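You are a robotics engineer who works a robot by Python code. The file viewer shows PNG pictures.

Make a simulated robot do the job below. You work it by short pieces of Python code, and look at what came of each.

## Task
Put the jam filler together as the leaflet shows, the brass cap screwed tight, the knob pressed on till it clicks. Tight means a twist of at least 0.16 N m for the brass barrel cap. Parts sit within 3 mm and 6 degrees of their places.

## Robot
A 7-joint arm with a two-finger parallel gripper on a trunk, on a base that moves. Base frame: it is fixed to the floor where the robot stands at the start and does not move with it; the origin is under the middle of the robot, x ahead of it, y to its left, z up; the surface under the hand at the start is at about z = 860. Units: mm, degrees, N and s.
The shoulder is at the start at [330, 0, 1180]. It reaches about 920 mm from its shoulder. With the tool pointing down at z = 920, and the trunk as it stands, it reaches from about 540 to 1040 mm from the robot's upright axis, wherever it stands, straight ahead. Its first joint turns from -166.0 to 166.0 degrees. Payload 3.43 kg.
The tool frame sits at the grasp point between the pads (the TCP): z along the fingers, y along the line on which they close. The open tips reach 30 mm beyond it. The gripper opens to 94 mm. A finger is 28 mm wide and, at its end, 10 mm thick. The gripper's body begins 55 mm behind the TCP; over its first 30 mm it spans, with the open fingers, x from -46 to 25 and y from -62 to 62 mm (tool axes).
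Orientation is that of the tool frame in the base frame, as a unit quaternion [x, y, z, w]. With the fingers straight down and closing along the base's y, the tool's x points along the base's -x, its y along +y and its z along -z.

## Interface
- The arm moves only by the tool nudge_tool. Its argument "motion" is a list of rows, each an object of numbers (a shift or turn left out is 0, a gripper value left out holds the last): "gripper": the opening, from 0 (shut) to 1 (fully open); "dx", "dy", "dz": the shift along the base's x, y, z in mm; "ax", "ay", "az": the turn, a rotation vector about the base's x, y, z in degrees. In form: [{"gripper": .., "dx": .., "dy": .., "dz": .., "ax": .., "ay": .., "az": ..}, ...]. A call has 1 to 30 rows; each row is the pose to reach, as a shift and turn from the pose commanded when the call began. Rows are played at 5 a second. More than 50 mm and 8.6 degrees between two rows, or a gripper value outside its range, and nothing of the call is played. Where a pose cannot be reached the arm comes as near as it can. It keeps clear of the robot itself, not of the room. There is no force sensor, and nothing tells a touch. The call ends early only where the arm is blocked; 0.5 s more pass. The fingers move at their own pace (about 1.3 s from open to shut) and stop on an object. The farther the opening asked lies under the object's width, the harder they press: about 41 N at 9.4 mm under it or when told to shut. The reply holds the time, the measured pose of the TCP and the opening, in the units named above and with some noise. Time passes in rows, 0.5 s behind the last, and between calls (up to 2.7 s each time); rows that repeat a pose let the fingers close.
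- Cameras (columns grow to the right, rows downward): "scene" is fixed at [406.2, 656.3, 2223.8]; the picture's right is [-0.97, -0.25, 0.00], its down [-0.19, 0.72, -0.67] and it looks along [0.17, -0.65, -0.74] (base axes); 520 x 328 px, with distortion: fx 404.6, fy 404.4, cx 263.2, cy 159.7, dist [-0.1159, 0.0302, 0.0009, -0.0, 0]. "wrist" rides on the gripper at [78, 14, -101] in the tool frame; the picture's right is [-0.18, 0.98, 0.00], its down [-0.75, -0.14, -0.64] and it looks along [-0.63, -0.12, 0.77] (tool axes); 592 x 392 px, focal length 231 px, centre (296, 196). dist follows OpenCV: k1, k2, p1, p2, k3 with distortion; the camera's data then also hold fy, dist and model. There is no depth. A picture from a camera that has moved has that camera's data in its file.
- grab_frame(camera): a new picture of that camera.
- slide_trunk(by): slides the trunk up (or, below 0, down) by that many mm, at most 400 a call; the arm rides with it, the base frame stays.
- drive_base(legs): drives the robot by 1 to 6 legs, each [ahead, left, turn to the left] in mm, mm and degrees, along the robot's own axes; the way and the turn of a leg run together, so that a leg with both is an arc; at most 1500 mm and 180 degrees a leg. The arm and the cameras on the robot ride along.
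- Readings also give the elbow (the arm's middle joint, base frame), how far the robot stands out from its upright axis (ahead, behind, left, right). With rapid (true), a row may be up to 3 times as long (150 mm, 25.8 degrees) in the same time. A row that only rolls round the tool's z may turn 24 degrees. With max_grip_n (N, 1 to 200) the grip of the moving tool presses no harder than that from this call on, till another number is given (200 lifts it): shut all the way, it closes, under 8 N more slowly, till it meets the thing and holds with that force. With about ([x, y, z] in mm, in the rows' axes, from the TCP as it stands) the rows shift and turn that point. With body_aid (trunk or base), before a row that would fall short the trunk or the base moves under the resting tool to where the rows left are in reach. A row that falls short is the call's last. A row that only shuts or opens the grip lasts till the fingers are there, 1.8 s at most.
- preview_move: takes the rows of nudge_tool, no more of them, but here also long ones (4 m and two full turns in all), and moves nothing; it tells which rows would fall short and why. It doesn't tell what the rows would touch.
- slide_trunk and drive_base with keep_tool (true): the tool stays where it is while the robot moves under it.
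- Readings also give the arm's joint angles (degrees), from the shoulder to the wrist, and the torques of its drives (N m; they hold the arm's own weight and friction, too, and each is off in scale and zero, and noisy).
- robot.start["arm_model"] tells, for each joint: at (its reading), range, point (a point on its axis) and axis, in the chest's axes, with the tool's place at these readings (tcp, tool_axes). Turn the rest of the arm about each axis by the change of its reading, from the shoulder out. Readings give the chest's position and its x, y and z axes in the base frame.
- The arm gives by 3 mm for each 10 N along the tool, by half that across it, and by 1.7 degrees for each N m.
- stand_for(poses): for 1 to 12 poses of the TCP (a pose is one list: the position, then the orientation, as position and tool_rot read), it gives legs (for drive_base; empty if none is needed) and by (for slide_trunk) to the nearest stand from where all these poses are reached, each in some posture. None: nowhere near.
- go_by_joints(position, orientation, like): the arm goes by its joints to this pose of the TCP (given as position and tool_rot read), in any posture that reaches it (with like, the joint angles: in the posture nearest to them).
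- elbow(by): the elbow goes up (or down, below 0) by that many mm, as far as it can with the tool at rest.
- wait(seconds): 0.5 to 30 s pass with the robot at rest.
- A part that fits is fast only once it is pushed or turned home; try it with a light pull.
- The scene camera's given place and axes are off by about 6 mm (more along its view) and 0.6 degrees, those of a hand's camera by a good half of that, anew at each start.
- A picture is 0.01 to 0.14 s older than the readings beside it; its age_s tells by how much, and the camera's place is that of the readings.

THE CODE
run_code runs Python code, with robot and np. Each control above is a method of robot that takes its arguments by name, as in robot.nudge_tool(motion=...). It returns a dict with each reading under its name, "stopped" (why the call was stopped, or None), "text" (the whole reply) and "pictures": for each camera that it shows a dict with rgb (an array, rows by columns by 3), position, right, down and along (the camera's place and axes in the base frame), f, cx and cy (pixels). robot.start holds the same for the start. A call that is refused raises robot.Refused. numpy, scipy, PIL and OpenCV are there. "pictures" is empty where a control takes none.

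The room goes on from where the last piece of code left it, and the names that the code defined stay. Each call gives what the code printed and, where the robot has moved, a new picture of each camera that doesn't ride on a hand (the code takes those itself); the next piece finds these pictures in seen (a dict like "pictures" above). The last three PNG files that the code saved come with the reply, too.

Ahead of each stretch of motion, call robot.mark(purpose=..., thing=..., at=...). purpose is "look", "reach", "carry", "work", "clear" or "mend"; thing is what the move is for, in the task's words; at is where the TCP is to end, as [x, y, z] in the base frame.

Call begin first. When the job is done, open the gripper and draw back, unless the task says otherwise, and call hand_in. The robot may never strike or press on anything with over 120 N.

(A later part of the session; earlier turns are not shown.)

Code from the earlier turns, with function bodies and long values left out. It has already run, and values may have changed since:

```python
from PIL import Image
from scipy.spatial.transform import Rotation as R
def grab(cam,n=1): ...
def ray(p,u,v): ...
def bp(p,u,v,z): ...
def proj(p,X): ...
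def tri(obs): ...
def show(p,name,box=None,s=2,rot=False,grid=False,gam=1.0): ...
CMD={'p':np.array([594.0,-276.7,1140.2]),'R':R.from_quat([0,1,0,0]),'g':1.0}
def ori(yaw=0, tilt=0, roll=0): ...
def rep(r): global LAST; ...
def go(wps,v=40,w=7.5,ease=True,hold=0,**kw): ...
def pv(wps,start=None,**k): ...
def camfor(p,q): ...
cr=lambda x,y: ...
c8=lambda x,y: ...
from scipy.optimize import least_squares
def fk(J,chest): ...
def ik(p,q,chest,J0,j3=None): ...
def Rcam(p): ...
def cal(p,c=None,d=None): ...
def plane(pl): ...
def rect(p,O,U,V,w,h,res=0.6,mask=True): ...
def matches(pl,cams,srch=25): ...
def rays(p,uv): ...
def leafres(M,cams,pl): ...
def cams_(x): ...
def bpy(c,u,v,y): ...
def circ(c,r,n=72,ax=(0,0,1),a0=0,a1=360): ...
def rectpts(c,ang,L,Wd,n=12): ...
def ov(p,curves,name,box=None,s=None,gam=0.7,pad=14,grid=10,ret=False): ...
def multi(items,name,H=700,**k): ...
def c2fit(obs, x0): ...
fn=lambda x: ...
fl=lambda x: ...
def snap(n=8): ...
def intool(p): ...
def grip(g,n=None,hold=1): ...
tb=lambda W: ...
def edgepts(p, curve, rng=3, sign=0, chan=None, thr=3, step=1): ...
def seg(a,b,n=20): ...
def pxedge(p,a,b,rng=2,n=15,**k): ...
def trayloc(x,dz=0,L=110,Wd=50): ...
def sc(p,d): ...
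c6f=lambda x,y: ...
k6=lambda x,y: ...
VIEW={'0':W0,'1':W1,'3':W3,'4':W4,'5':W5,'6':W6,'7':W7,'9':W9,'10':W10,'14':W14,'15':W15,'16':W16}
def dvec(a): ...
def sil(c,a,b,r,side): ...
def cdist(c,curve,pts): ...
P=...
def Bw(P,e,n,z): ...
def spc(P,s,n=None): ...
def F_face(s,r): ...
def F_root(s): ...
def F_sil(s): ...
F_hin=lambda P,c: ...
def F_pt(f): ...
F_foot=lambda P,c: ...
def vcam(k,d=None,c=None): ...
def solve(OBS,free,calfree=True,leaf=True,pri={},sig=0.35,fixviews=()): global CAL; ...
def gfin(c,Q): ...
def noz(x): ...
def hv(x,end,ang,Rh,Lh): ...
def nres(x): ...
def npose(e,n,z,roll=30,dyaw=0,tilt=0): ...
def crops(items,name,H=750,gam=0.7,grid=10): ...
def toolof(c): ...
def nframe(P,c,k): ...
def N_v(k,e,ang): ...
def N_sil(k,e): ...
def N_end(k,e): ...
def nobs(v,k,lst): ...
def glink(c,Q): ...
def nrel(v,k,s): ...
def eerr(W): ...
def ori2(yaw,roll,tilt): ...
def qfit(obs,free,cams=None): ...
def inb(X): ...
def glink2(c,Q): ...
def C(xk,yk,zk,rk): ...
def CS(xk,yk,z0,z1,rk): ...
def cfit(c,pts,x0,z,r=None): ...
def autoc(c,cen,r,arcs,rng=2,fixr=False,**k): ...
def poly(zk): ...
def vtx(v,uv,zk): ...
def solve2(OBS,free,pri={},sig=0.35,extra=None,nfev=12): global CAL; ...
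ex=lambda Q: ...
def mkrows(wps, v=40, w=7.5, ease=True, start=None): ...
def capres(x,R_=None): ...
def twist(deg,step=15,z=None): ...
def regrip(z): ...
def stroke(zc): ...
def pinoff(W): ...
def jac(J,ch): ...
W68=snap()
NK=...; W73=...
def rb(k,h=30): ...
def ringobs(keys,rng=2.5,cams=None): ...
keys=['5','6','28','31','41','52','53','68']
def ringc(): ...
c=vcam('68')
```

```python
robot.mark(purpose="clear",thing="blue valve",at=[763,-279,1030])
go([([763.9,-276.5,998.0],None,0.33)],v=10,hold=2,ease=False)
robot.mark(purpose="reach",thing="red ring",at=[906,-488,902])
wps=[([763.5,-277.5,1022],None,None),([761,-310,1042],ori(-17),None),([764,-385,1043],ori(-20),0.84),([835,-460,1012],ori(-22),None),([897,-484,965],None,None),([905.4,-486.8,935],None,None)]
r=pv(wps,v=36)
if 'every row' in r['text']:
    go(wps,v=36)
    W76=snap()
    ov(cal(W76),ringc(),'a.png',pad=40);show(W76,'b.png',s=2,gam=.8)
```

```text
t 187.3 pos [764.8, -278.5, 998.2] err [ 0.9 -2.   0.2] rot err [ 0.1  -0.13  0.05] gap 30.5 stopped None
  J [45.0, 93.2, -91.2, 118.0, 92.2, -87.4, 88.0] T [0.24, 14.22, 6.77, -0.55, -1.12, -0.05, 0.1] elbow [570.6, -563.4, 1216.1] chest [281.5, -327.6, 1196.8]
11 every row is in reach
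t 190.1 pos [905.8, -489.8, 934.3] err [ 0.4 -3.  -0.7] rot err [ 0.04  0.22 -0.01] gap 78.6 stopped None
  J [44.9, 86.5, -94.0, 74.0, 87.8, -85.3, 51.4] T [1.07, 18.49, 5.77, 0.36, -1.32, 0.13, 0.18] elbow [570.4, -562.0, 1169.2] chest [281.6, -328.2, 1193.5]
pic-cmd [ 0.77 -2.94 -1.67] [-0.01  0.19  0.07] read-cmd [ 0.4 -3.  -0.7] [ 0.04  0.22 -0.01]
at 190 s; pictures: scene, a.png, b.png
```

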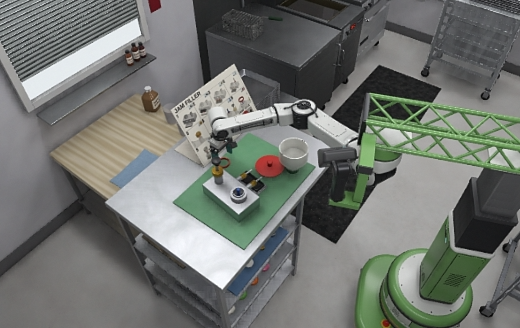

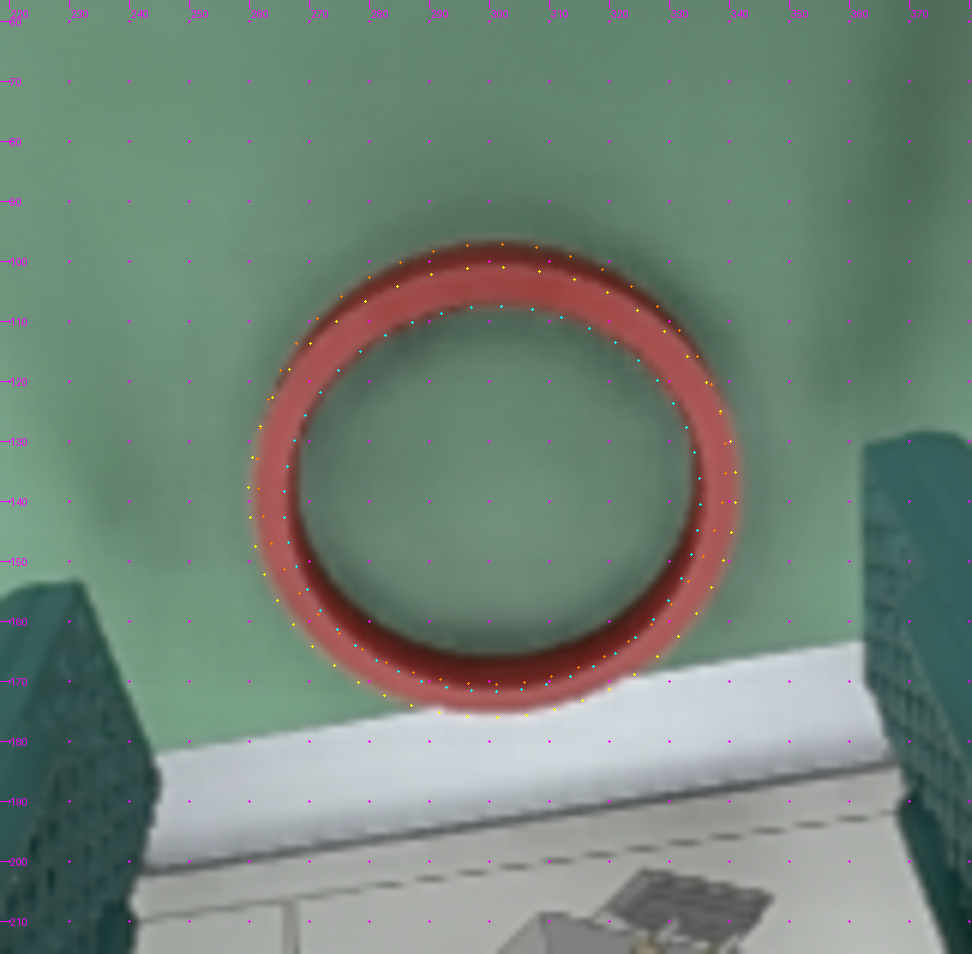

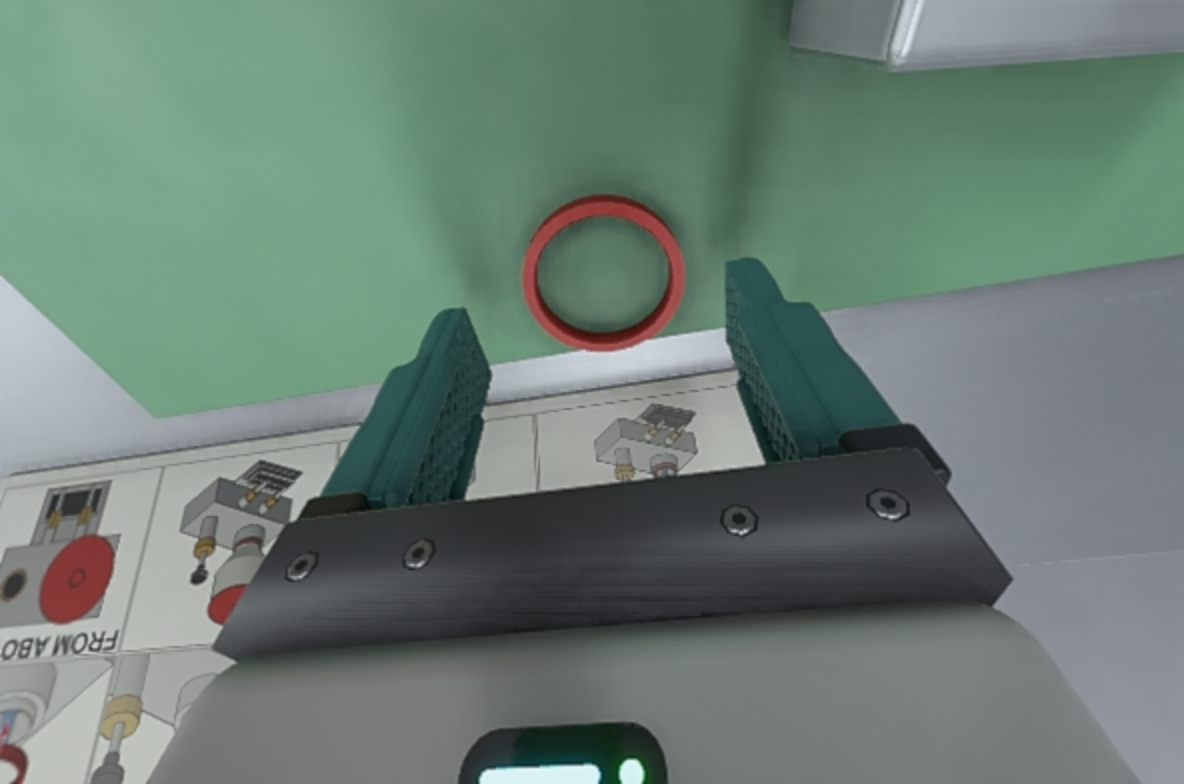

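```python
c=cal(W76)
a=autoc(c,[906.1,-488,879],29.5,[(0,360)]);b=autoc(c,[906.1,-488,879],25.2,[(0,360)],rng=1.2);print(a,b)
cen=(a[0]+b[0])/2;err=W76['t']-CMD['p'];print(cen,err)
tg=np.r_[cen[:2]-err[:2]*0.85,902.8];print(tg)
go([(np.r_[tg[:2],920],None,None),(tg,None,None)],v=12)
W77=snap()
ov(cal(W77),ringc(),'a.png',pad=40)
```

```text
(array([ 906.07, -487.81,  879.  ]), 29.44, np.float64(1.35), 58) (array([ 906.04, -487.91,  879.  ]), 25.3, np.float64(0.57), 60)
[ 906.055 -487.86   879.   ] [ 0.58610662 -2.97055736 -1.18316389]
[ 905.55680937 -485.33502625  902.8       ]
t 191.4 pos [906.9, -486.6, 902.7] err [ 1.3 -1.3 -0.1] rot err [ 0.02  0.11 -0.01] gap 78.6 stopped None
  J [44.2, 84.3, -96.2, 72.8, 86.4, -82.5, 51.3] T [0.2, 17.39, 5.85, -0.08, -1.25, 0.12, 0.12] elbow [571.3, -557.2, 1154.9] chest [281.5, -328.2, 1193.8]
pic-cmd [ 1.38 -1.39 -0.1 ] [0.06 0.09 0.07] read-cmd [ 1.34 -1.26 -0.1 ] [ 0.02  0.11 -0.01]
at 191 s; pictures: scene, a.png
```

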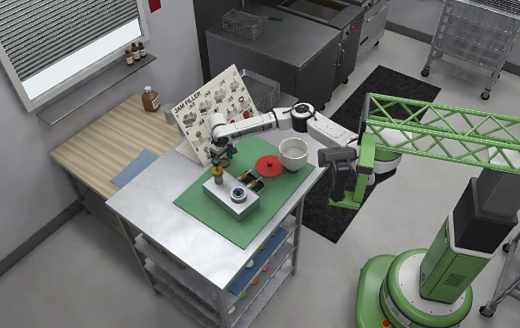

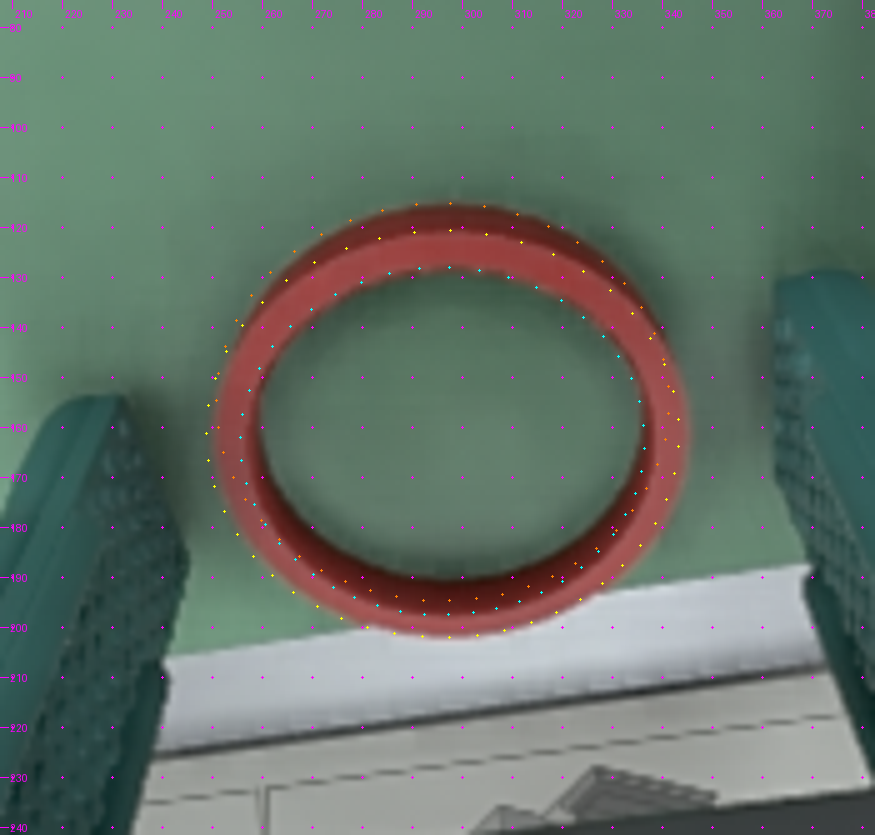

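```python
go([(CMD['p']+[0,-0.3,-0.8],None,0.0)],v=10,hold=3,ease=False,max_grip_n=20)
W78=snap()
c=intool(W78)
def rfit(c,x0,z0=None):
    # ring in the tool frame (z down): top face outer+inner, bottom outer near arc
    x=np.array(x0,float)
    def curves(x,n=120):
        ax=R.from_rotvec(np.radians([x[3],x[4],0])).apply([0,0,1]);c0=x[:3]
        return [circ(c0,29.46,n,ax),circ(c0,25.25,n,ax),circ(c0+8.2*ax,29.46,n,ax),circ(c0+8.2*ax,25.25,n,ax)]
    arcs=[(0,-60,60),(0,120,240),(1,-175,175),(2,-45,45),(3,135,225)]
    for rng in (2.2,1.5,1.2):
        cv=curves(x,361);obs=[(k,edgepts(c,cv[k][np.arange(a,b,4)%360],rng,thr=5)) for k,a,b in arcs]
        s=least_squares(lambda x:np.concatenate([cdist(c,curves(x)[k],p) for k,p in obs if len(p)]),x,loss='soft_l1',f_scale=.3);x=s.x
    print(x.round(2),'rms',np.sqrt(np.mean(s.fun**2)).round(2));return x,curves(x,48)
xr,cv=rfit(c,[0.3,0,23,0,0]);ov(c,cv,'a.png',pad=25)
```

```text
t 194.0 pos [905.4, -487.4, 902.8] err [-0.2 -1.8  0.8] rot err [-0.09  0.13 -0.01] gap 58.2 stopped None
  J [44.3, 84.2, -96.2, 73.1, 86.3, -82.5, 51.4] T [0.53, 17.49, 5.62, -0.08, -0.8, -0.12, 0.09] elbow [572.7, -559.4, 1155.5] chest [281.5, -328.2, 1193.8]
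pic-cmd [ 0.63 -3.02  1.05] [-0.01  0.17  0.06] read-cmd [-0.16 -1.76  0.8 ] [-0.09  0.13 -0.01]
[ 0.79 -0.04 23.02 -0.17 -0.07] rms 0.27
at 194 s; pictures: scene, a.png
```

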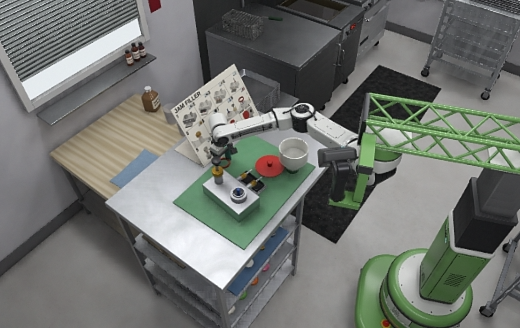

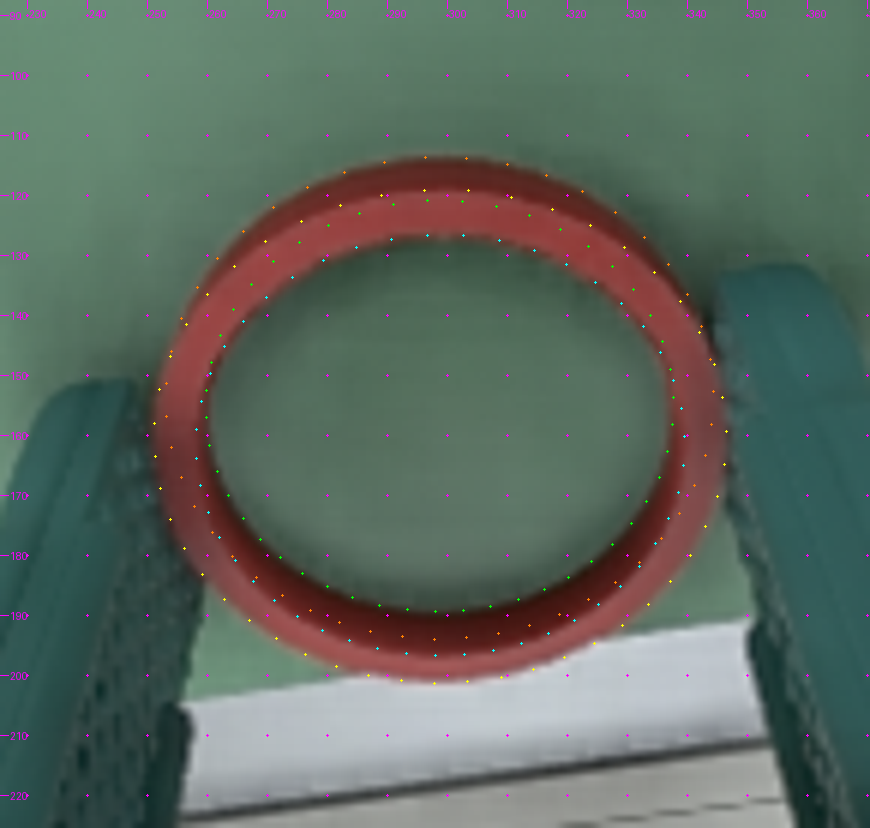

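```python
robot.mark(purpose="carry",thing="red ring",at=[766,-278.5,989])
wps=[([901,-484,945],None,None),([845,-462,1003],None,None),([772,-385,1036],None,None),([764,-305,1036],None,None),([766,-278.2,1024],None,None),([766,-277.9,1002],None,None)]
r=pv(wps,v=32)
if 'every row' in r['text']:
    go(wps,v=32)
    W79=snap()
    c=intool(W79);xr,cv=rfit(c,xr)
    ov(cal(W79),[circ(NK,20.8),circ(NK,23.6),circ([*NK[:2],957.1],32.8)],'a.png',s=8);show(W79,'b.png',s=2,gam=.8)
```

```text
13 every row is in reach
t 197.1 pos [766.4, -280.5, 1003.0] err [ 0.4 -2.6  1. ] rot err [ 0.04  0.22 -0.01] gap 58.2 stopped None
  J [45.0, 93.4, -90.6, 117.5, 92.9, -87.9, 94.6] T [0.18, 14.17, 6.74, -1.24, -1.12, -0.05, 0.2] elbow [569.2, -562.4, 1218.5] chest [281.4, -327.0, 1196.1]
pic-cmd [ 0.36 -2.08  0.8 ] [0.03 0.19 0.07] read-cmd [ 0.4 -2.6  1. ] [ 0.04  0.22 -0.01]
[ 7.000e-01 -2.000e-02  2.306e+01  2.300e-01 -1.400e-01] rms 0.25
at 197 s; pictures: scene, a.png, b.png
```

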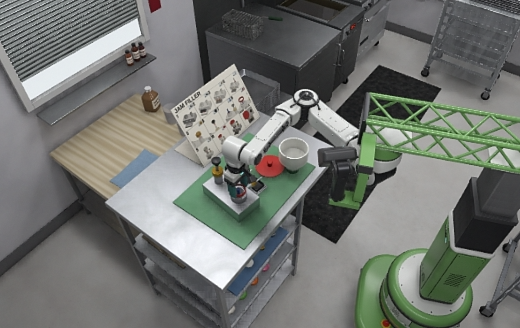

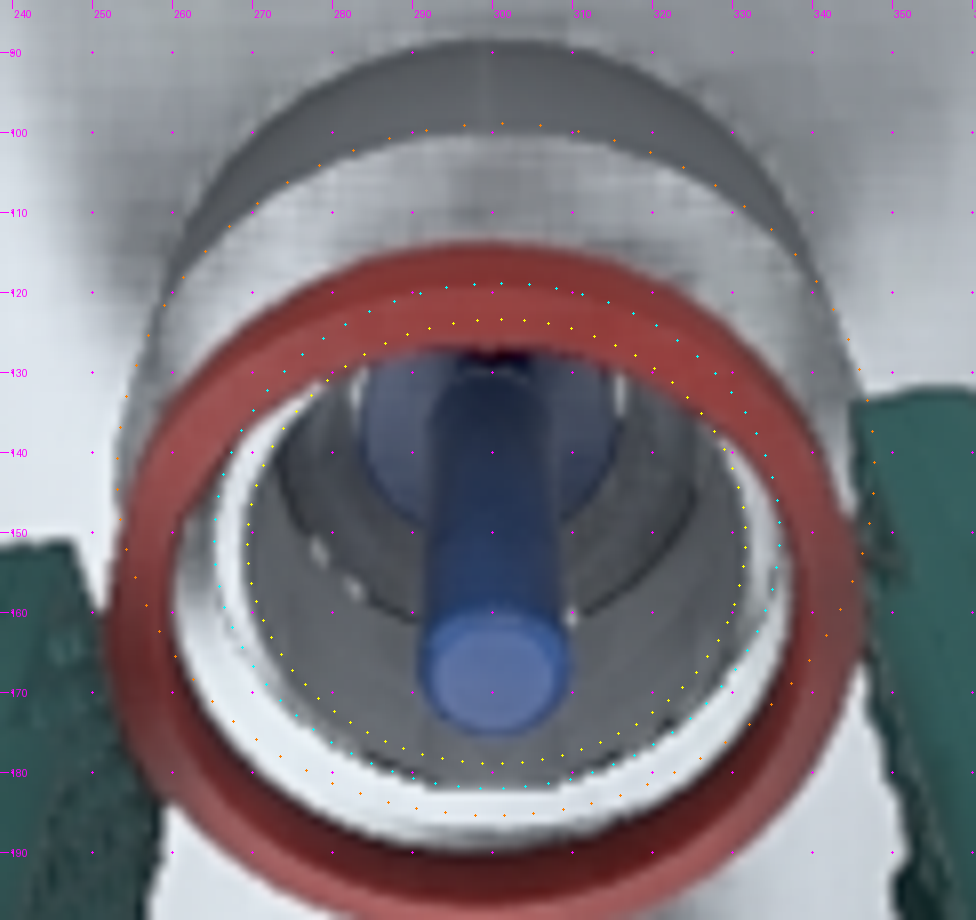

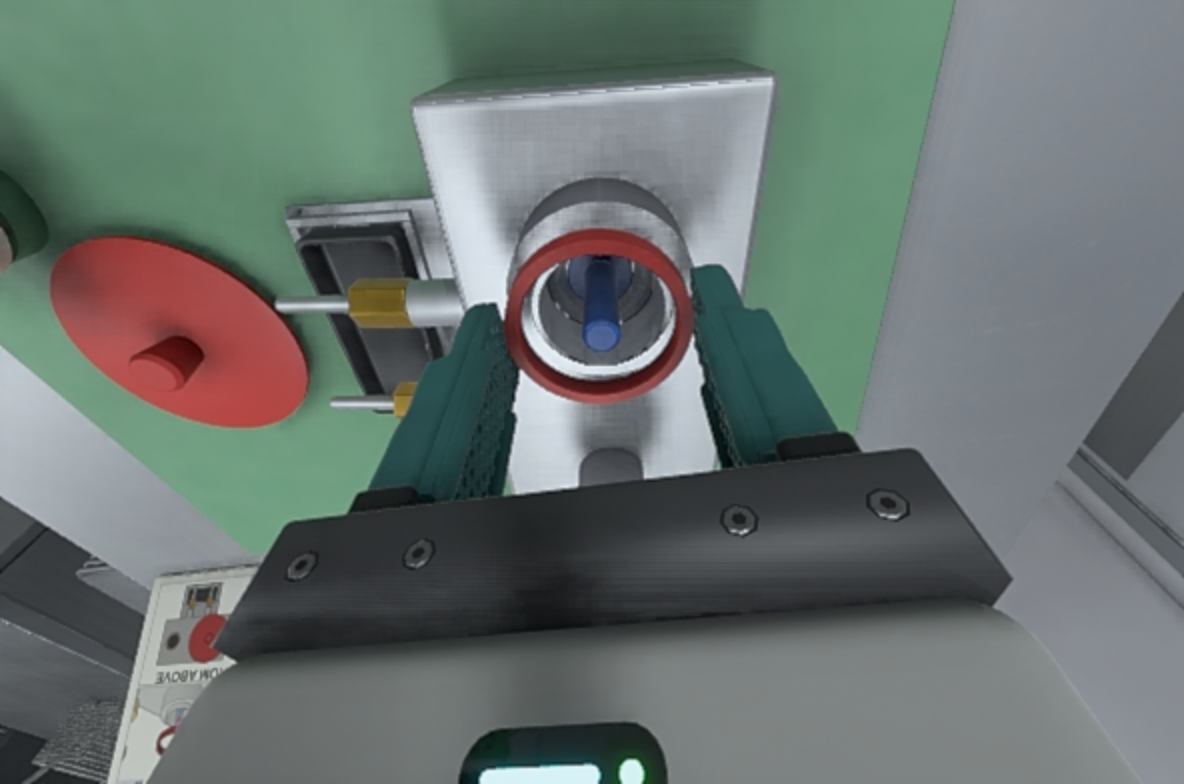

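```python
def nfit(c,x0,arcs,rngs=(2.5,1.6,1.2)):
    # neck in the tool frame: x = centre of the spigot's top
    x=np.array(x0,float)
    def curves(x,n=120):
        return [circ(x,20.8,n),circ(x,23.6,n),circ(x+[0,0,8.2],32.8,n),circ(x+[0,0,35],32.8,n),circ(x+[0,0,-16],6.05,n)]
    for rng in rngs:
        cv=curves(x,361);obs=[(k,edgepts(c,cv[k][np.arange(a,b,st)%360],rng,thr=5)) for k,a,b,st in arcs]
        s=least_squares(lambda x:np.concatenate([cdist(c,curves(x)[k],p) for k,p in obs if len(p)]),x,loss='soft_l1',f_scale=.3);x=s.x
    print(x.round(2),'rms',np.sqrt(np.mean(s.fun**2)).round(2),[len(p) for k,p in obs]);return x,curves(x,60)
x0=W79['q'].inv().apply(NK-W79['t']);print(x0)
c=intool(W79)
xn,cv=nfit(c,x0,[(2,-45,45,4),(3,-50,50,4),(1,140,220,4),(0,-100,-50,4),(1,-100,-60,4),(0,55,95,4),(4,110,250,12)])
ov(c,cv,'a.png',s=8)
```

```text
[ 0.88617579  1.27748478 37.60334201]
[ 0.12  0.88 38.1 ] rms 0.44 [22, 25, 20, 13, 10, 8, 8]
at 197 s; pictures: a.png
```

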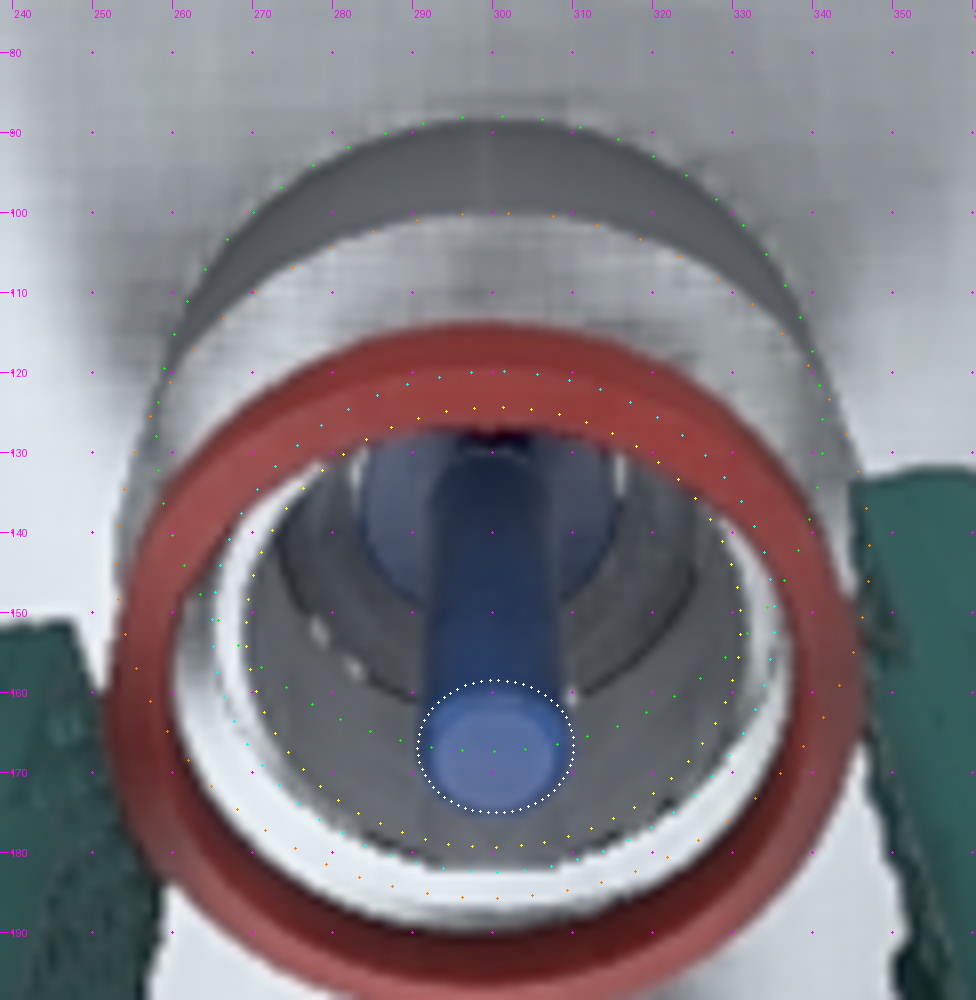

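```python
p=CMD['p']+[0.7,0.2,0]
go([([p[0],p[1],998.5],None,None),([p[0],p[1],986.0],None,None)],v=4,hold=1)
W80=snap()
c=intool(W80);xr2,cv=rfit(c,xr)
x0=W80['q'].inv().apply(NK-W80['t']);print(x0)
show(W80,'a.png',box=(230,80,370,220),s=7,grid=10,gam=.8)
```

```text
t 198.6 pos [767.4, -279.4, 988.5] err [ 0.7 -1.7  2.5] rot err [-0.07  0.25 -0.01] gap 58.2 stopped None
  J [44.8, 92.5, -92.5, 117.3, 91.3, -86.7, 94.5] T [0.36, 12.24, 4.48, -0.4, -0.93, 0.26, 0.19] elbow [568.1, -562.6, 1211.3] chest [281.6, -328.2, 1198.1]
pic-cmd [ 0.84 -2.43  3.53] [-0.07  0.23  0.01] read-cmd [ 0.7 -1.7  2.5] [-0.07  0.25 -0.01]
[ 0.54 -0.12 23.45  0.05 -0.97] rms 0.32
[ 1.77449936  0.46202149 23.71860277]
at 199 s; pictures: scene, a.png
```

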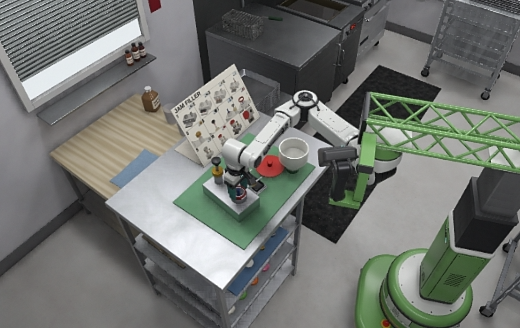

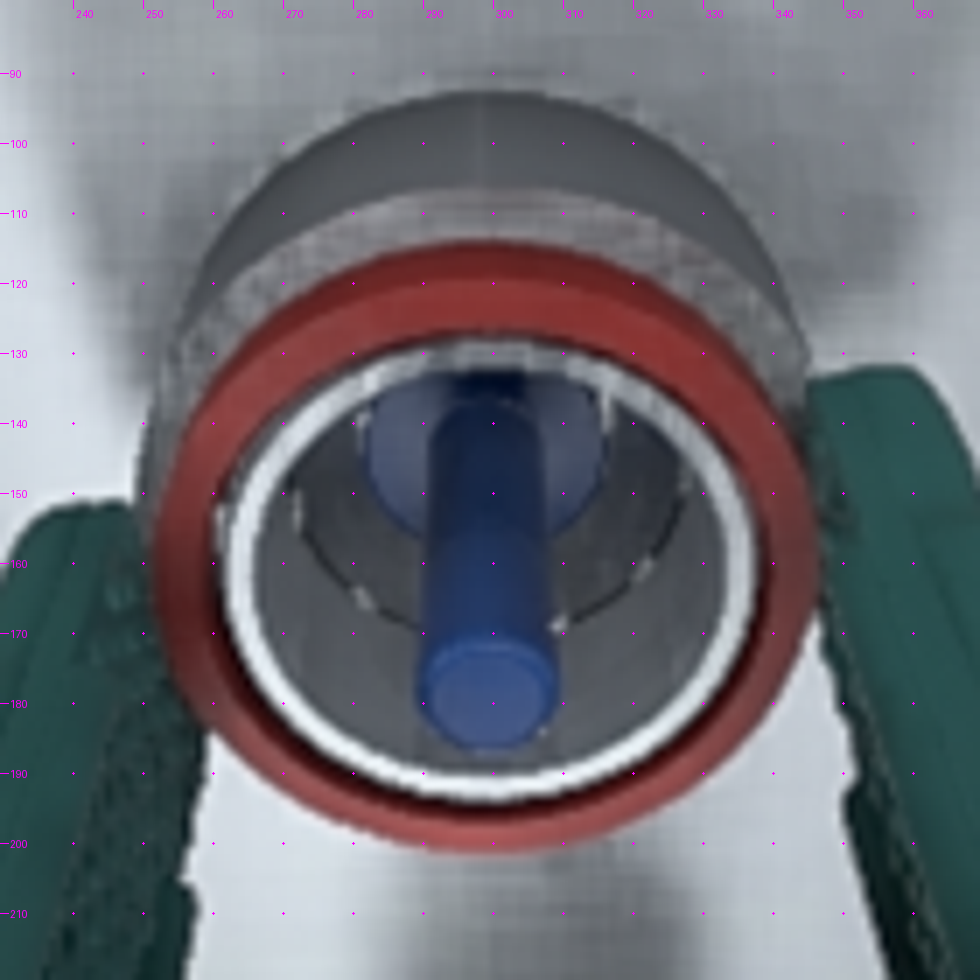

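```python
HP=np.array([598.6,-533.5,940.])
allW={k[1:]:v for k,v in globals().items() if k.startswith('W') and k[1:].isdigit()}
for k in sorted(allW,key=int):
    w=allW[k]
    try: c=vcam(k) if k in VIEW else cal(w)
    except Exception as e: print(k,e);continue
    o=[]
    for z in (870,940,1003):
        X=np.r_[HP[:2],z]
        if (X-c['position'])@c['along']<=20: o.append(None);continue
        uv=proj(c,X)[0];o.append(tuple(uv.round(0).astype(int).tolist()) if (-20<uv[0]<612 and -20<uv[1]<400) else None)
    if any(o): print(k,k in VIEW,o,c['position'].round(0))
```

```text
0 True [(140, 111), (113, 129), (80, 152)] [ 517. -264. 1240.]
9 True [(21, 80), None, None] [ 690. -362. 1045.]
10 True [(-8, 97), None, None] [ 690. -358. 1023.]
11 False [(-19, 98), None, None] [ 691. -359. 1018.]
12 False [(-20, 97), None, None] [ 691. -359. 1018.]
13 False [(-16, 95), None, None] [ 691. -359. 1020.]
15 True [(41, 80), None, None] [ 691. -359. 1060.]
35 True [(583, -4), None, None] [ 900. -409. 1214.]
37 True [(608, -3), None, None] [ 900. -409. 1188.]
38 True [(367, 321), (377, 365), None] [ 839. -120. 1055.]
39 False [(376, 351), None, None] [ 838. -118. 1004.]
40 False [(376, 351), None, None] [ 838. -118. 1005.]
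41 True [(335, 245), (340, 274), (345, 307)] [ 942. -308. 1190.]
42 False [(337, 258), (342, 290), (348, 326)] [ 941. -308. 1159.]
43 False [(338, 268), (344, 303), (351, 344)] [ 942. -308. 1133.]
44 False [(340, 271), (346, 308), (353, 350)] [ 941. -308. 1123.]
46 False [(221, 266), (210, 303), (198, 346)] [ 905. -270. 1121.]
47 False [(401, 257), (417, 294), (435, 338)] [ 947. -335. 1122.]
48 False [(222, 266), (212, 303), (199, 347)] [ 907. -269. 1120.]
49 False [(221, 267), (210, 304), (197, 348)] [ 906. -270. 1118.]
69 False [(36, 187), None, None] [ 584. -207. 1073.]
70 False [(8, 208), None, None] [ 583. -208. 1038.]
71 False [(6, 208), None, None] [ 583. -208. 1038.]
72 False [(6, 208), None, None] [ 583. -208. 1038.]
79 False [(-10, 103), None, None] [ 700. -240. 1103.]
at 199 s; pictures: none, as the robot has not moved
```

```python
crops([(allW['0'],(20,70,190,210)),(allW['15'],(0,0,120,160))],'a.png',H=800,grid=20)
crops([(allW['69'],(0,120,120,392)),(allW['46'],(120,230,300,392))],'b.png',H=800,grid=20)
S=grab('scene',12);S_r=S
show(S,'c.png',box=(245,125,325,190),s=14,gam=.8,grid=10)
```

```text
at 199 s; pictures: a.png, b.png, c.png
```

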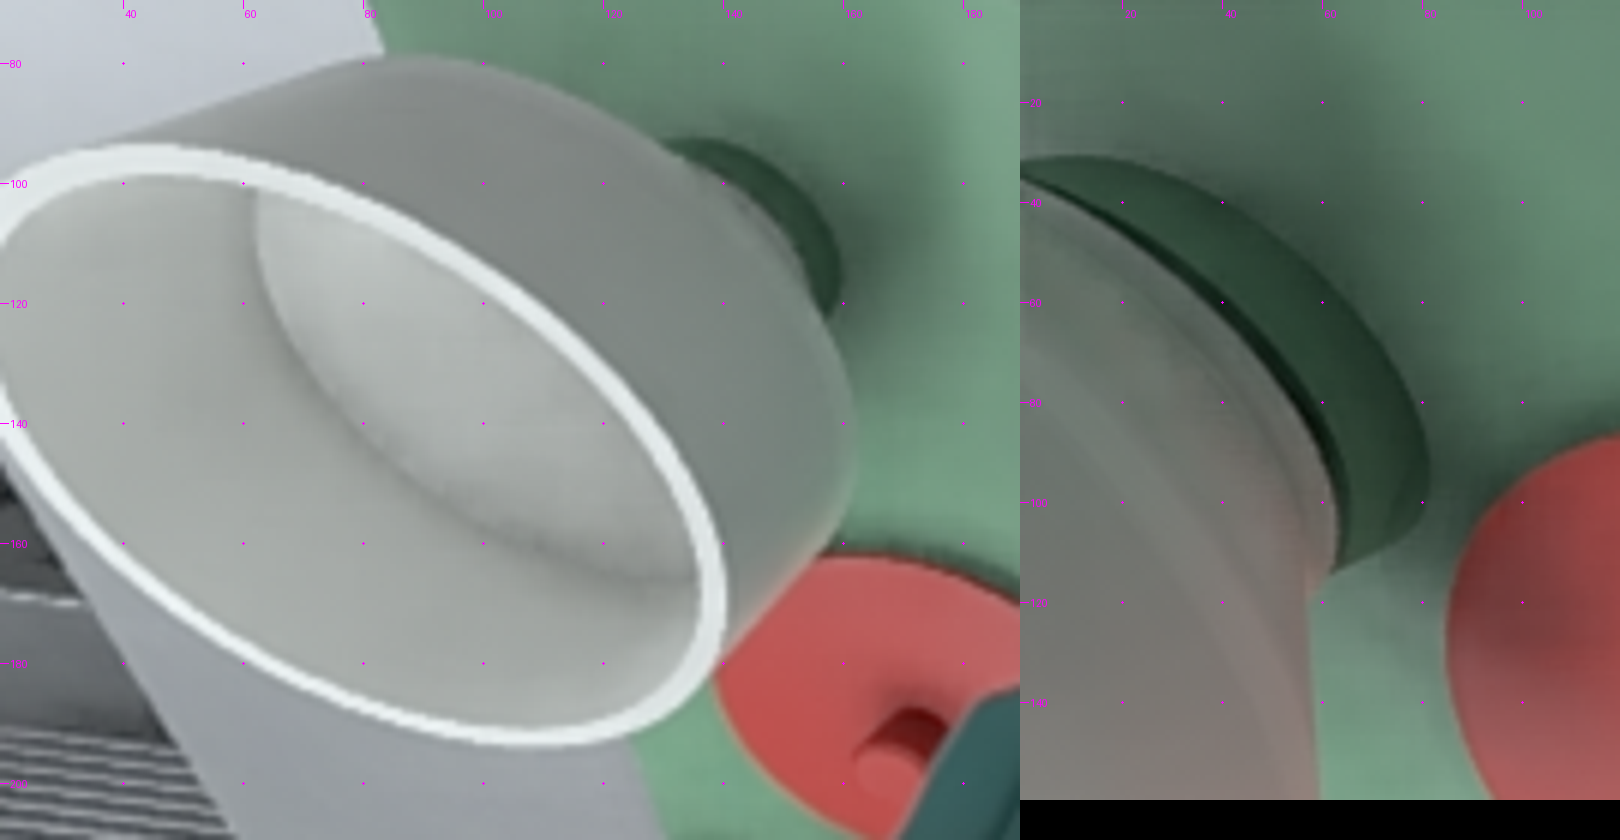

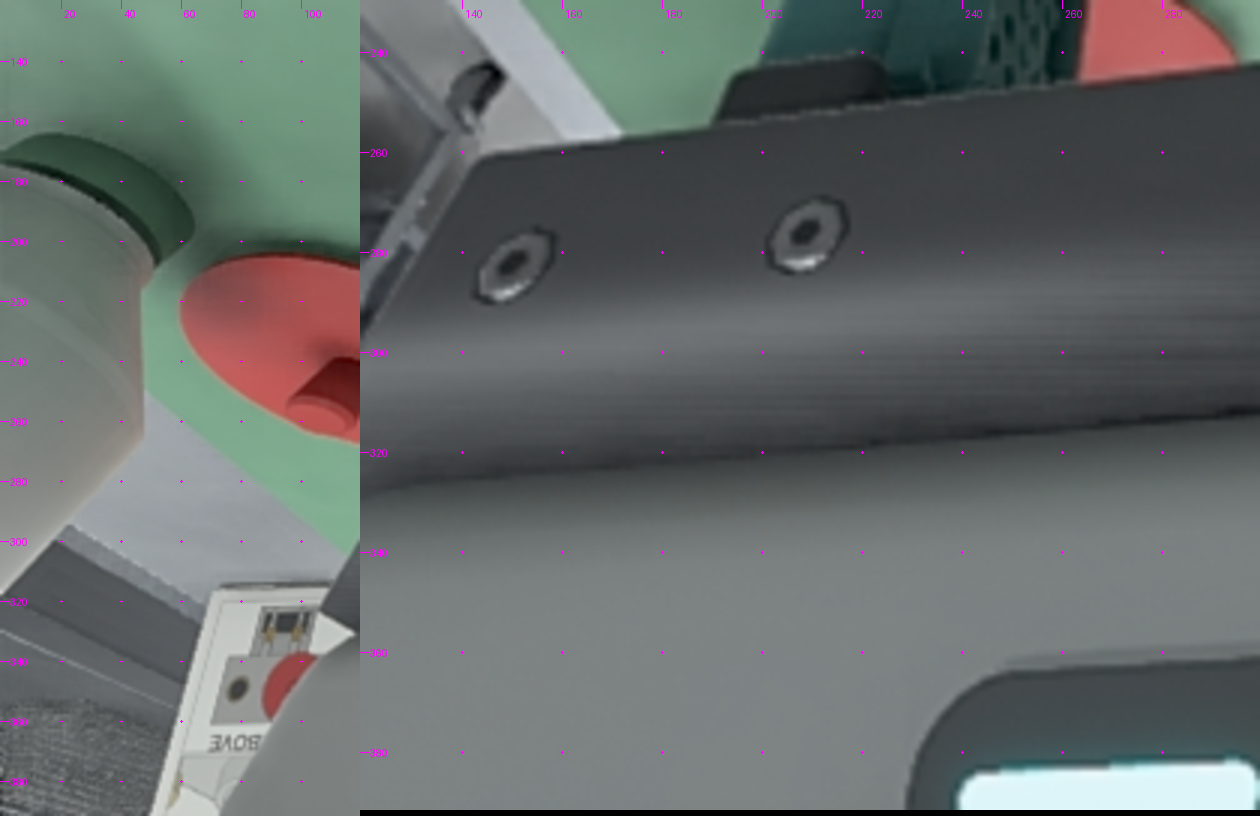

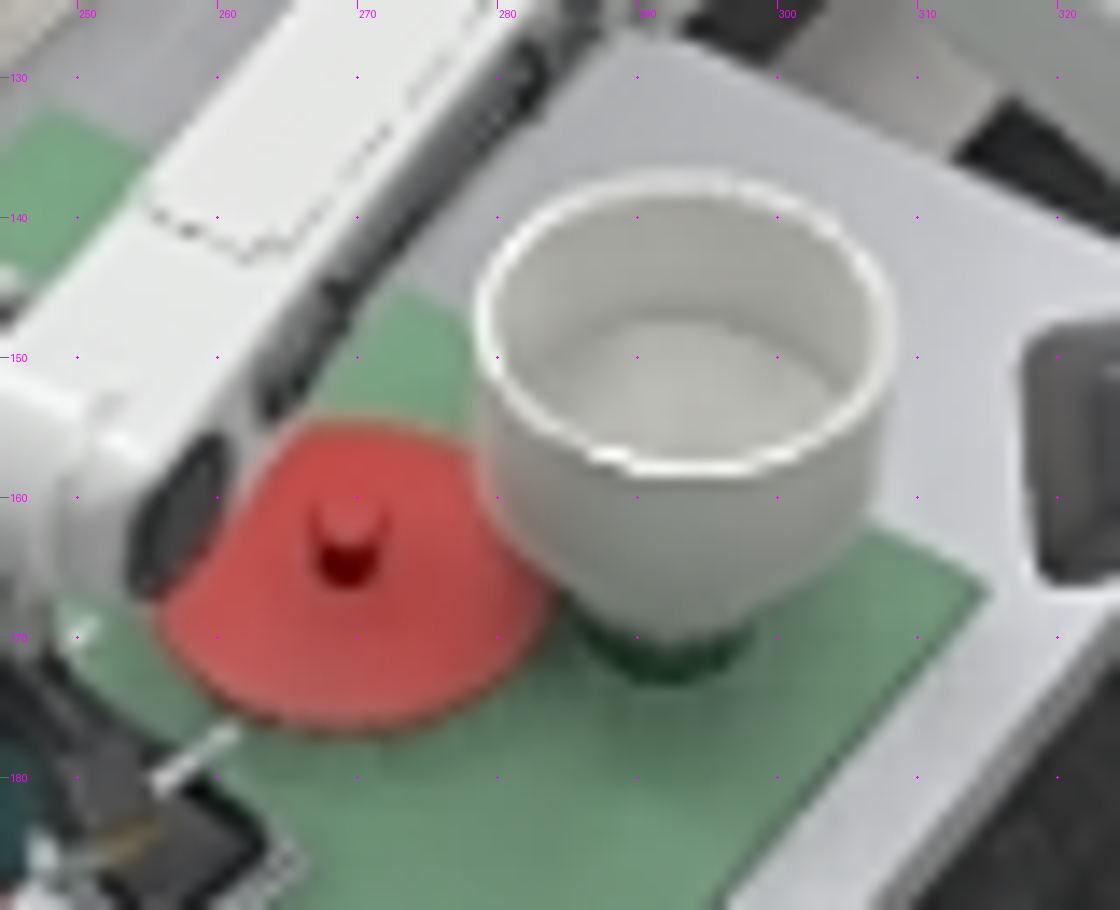

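```python
def contact(keys,name,cols=3,s=1):
    ims=[Image.fromarray(np.clip(allW[k]['rgb'],0,255).astype(np.uint8)).rotate(180) for k in keys]
    from PIL import ImageDraw
    o=Image.new('RGB',(592*cols,392*((len(ims)+cols-1)//cols)))
    for i,(k,im) in enumerate(zip(keys,ims)):
        ImageDraw.Draw(im).text((5,5),k,fill=(255,255,0));o.paste(im,(592*(i%cols),392*(i//cols)))
    o.save(name)
contact([k for k in ['1','2','3','4','5','6','7','28','31','53','54','55'] if k in allW],'a.png')
```

```text
at 199 s; pictures: a.png
```

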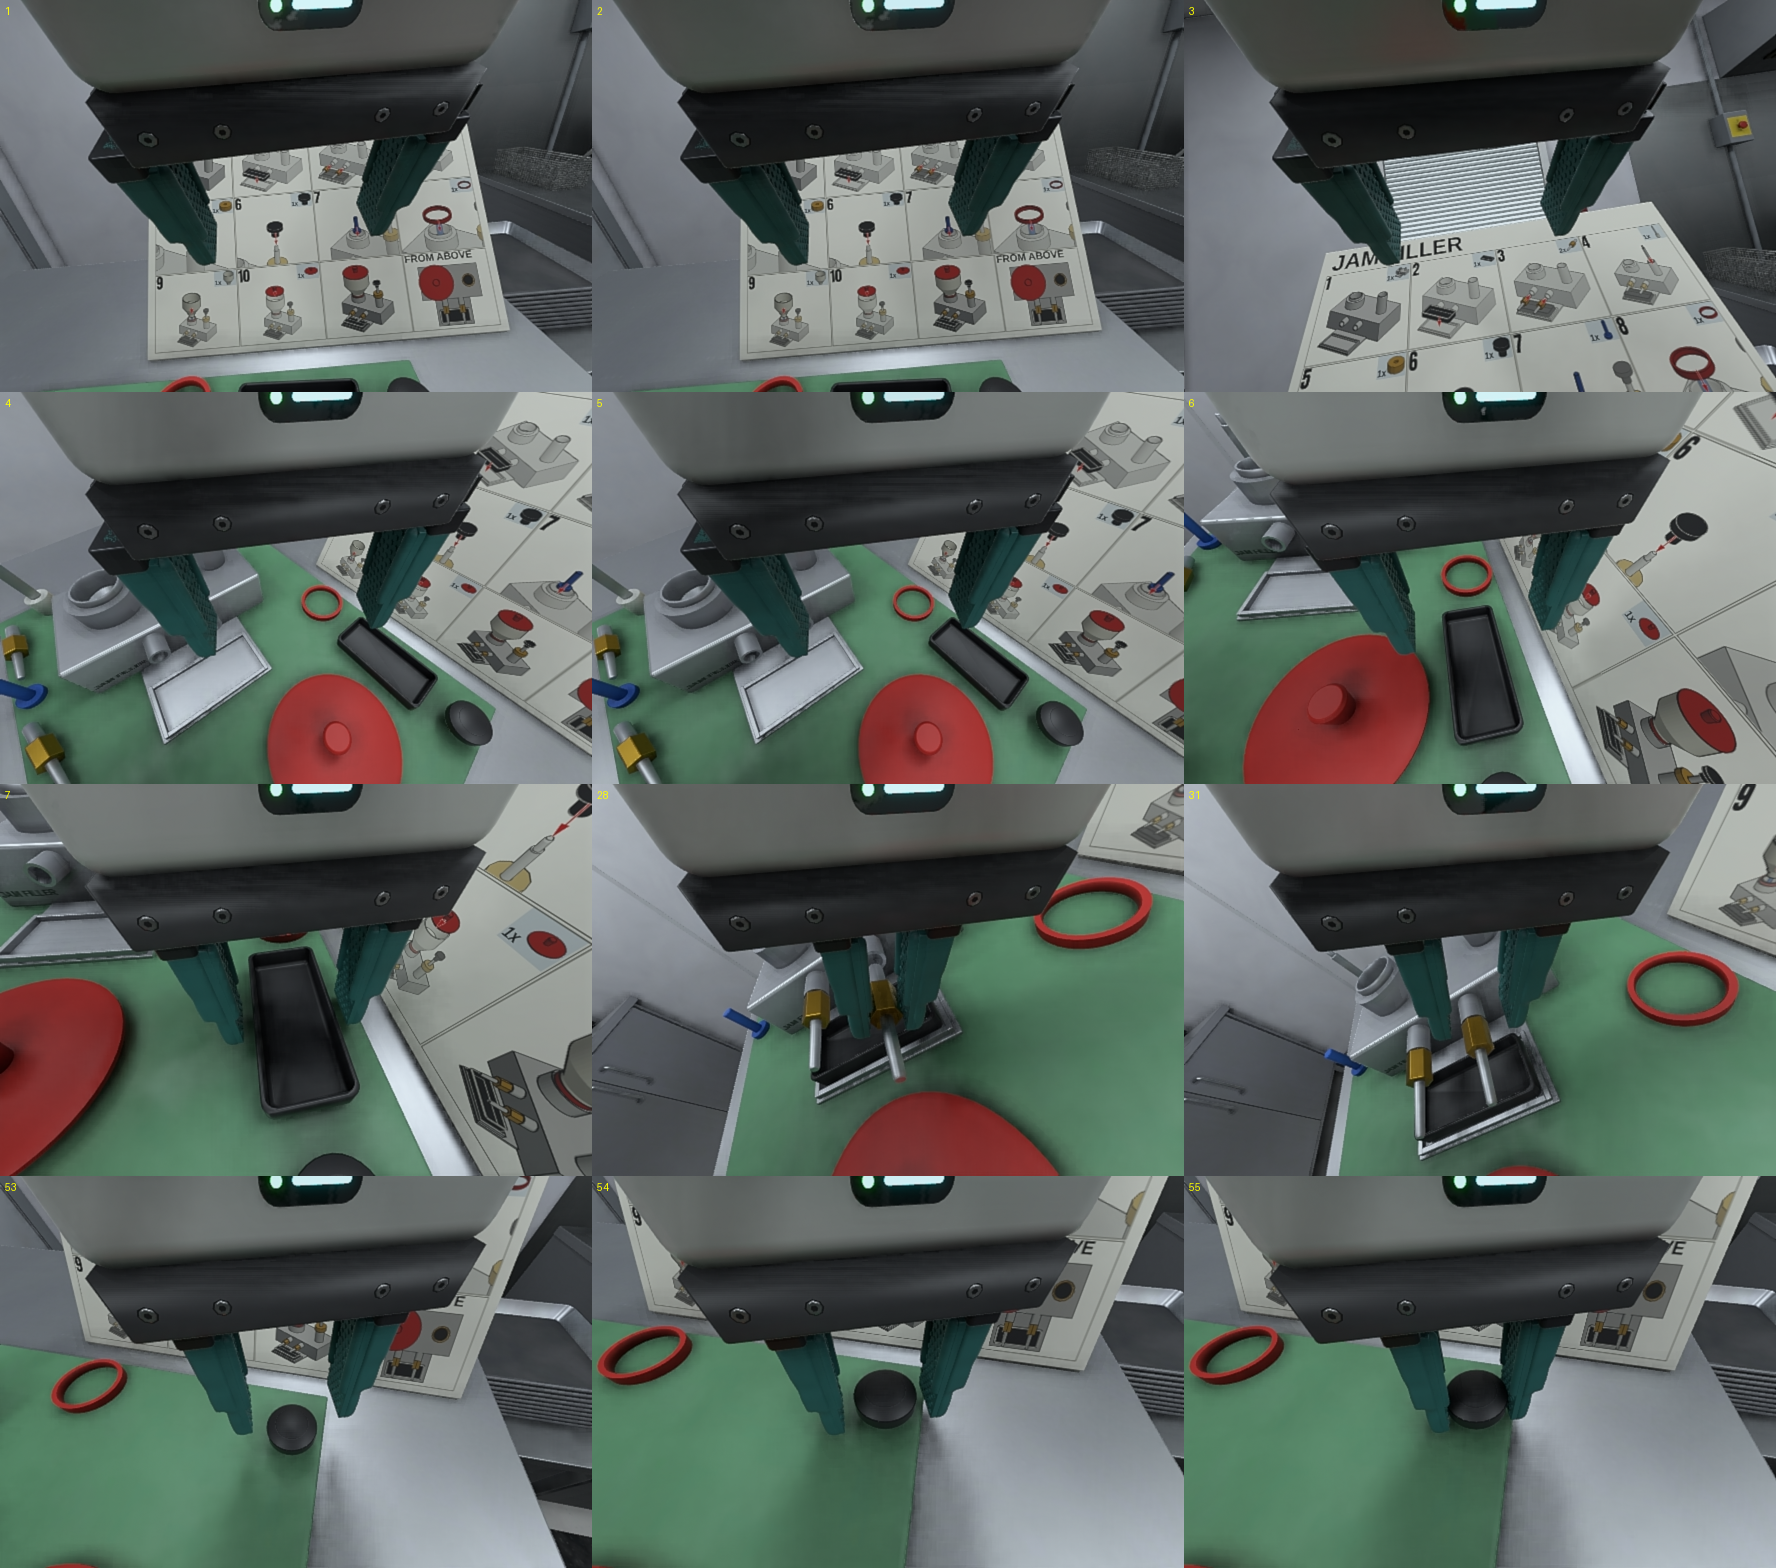

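```python
show(allW['2'],'a.png',box=(170,30,450,135),s=6,rot=True,gam=.9)
show(allW['6'],'b.png',box=(20,0,200,120),s=7,rot=True,gam=.8)
show(W76,'c.png',box=(0,190,370,300),s=5,rot=True,gam=.9)
```

```text
at 199 s; pictures: a.png, b.png, c.png
```

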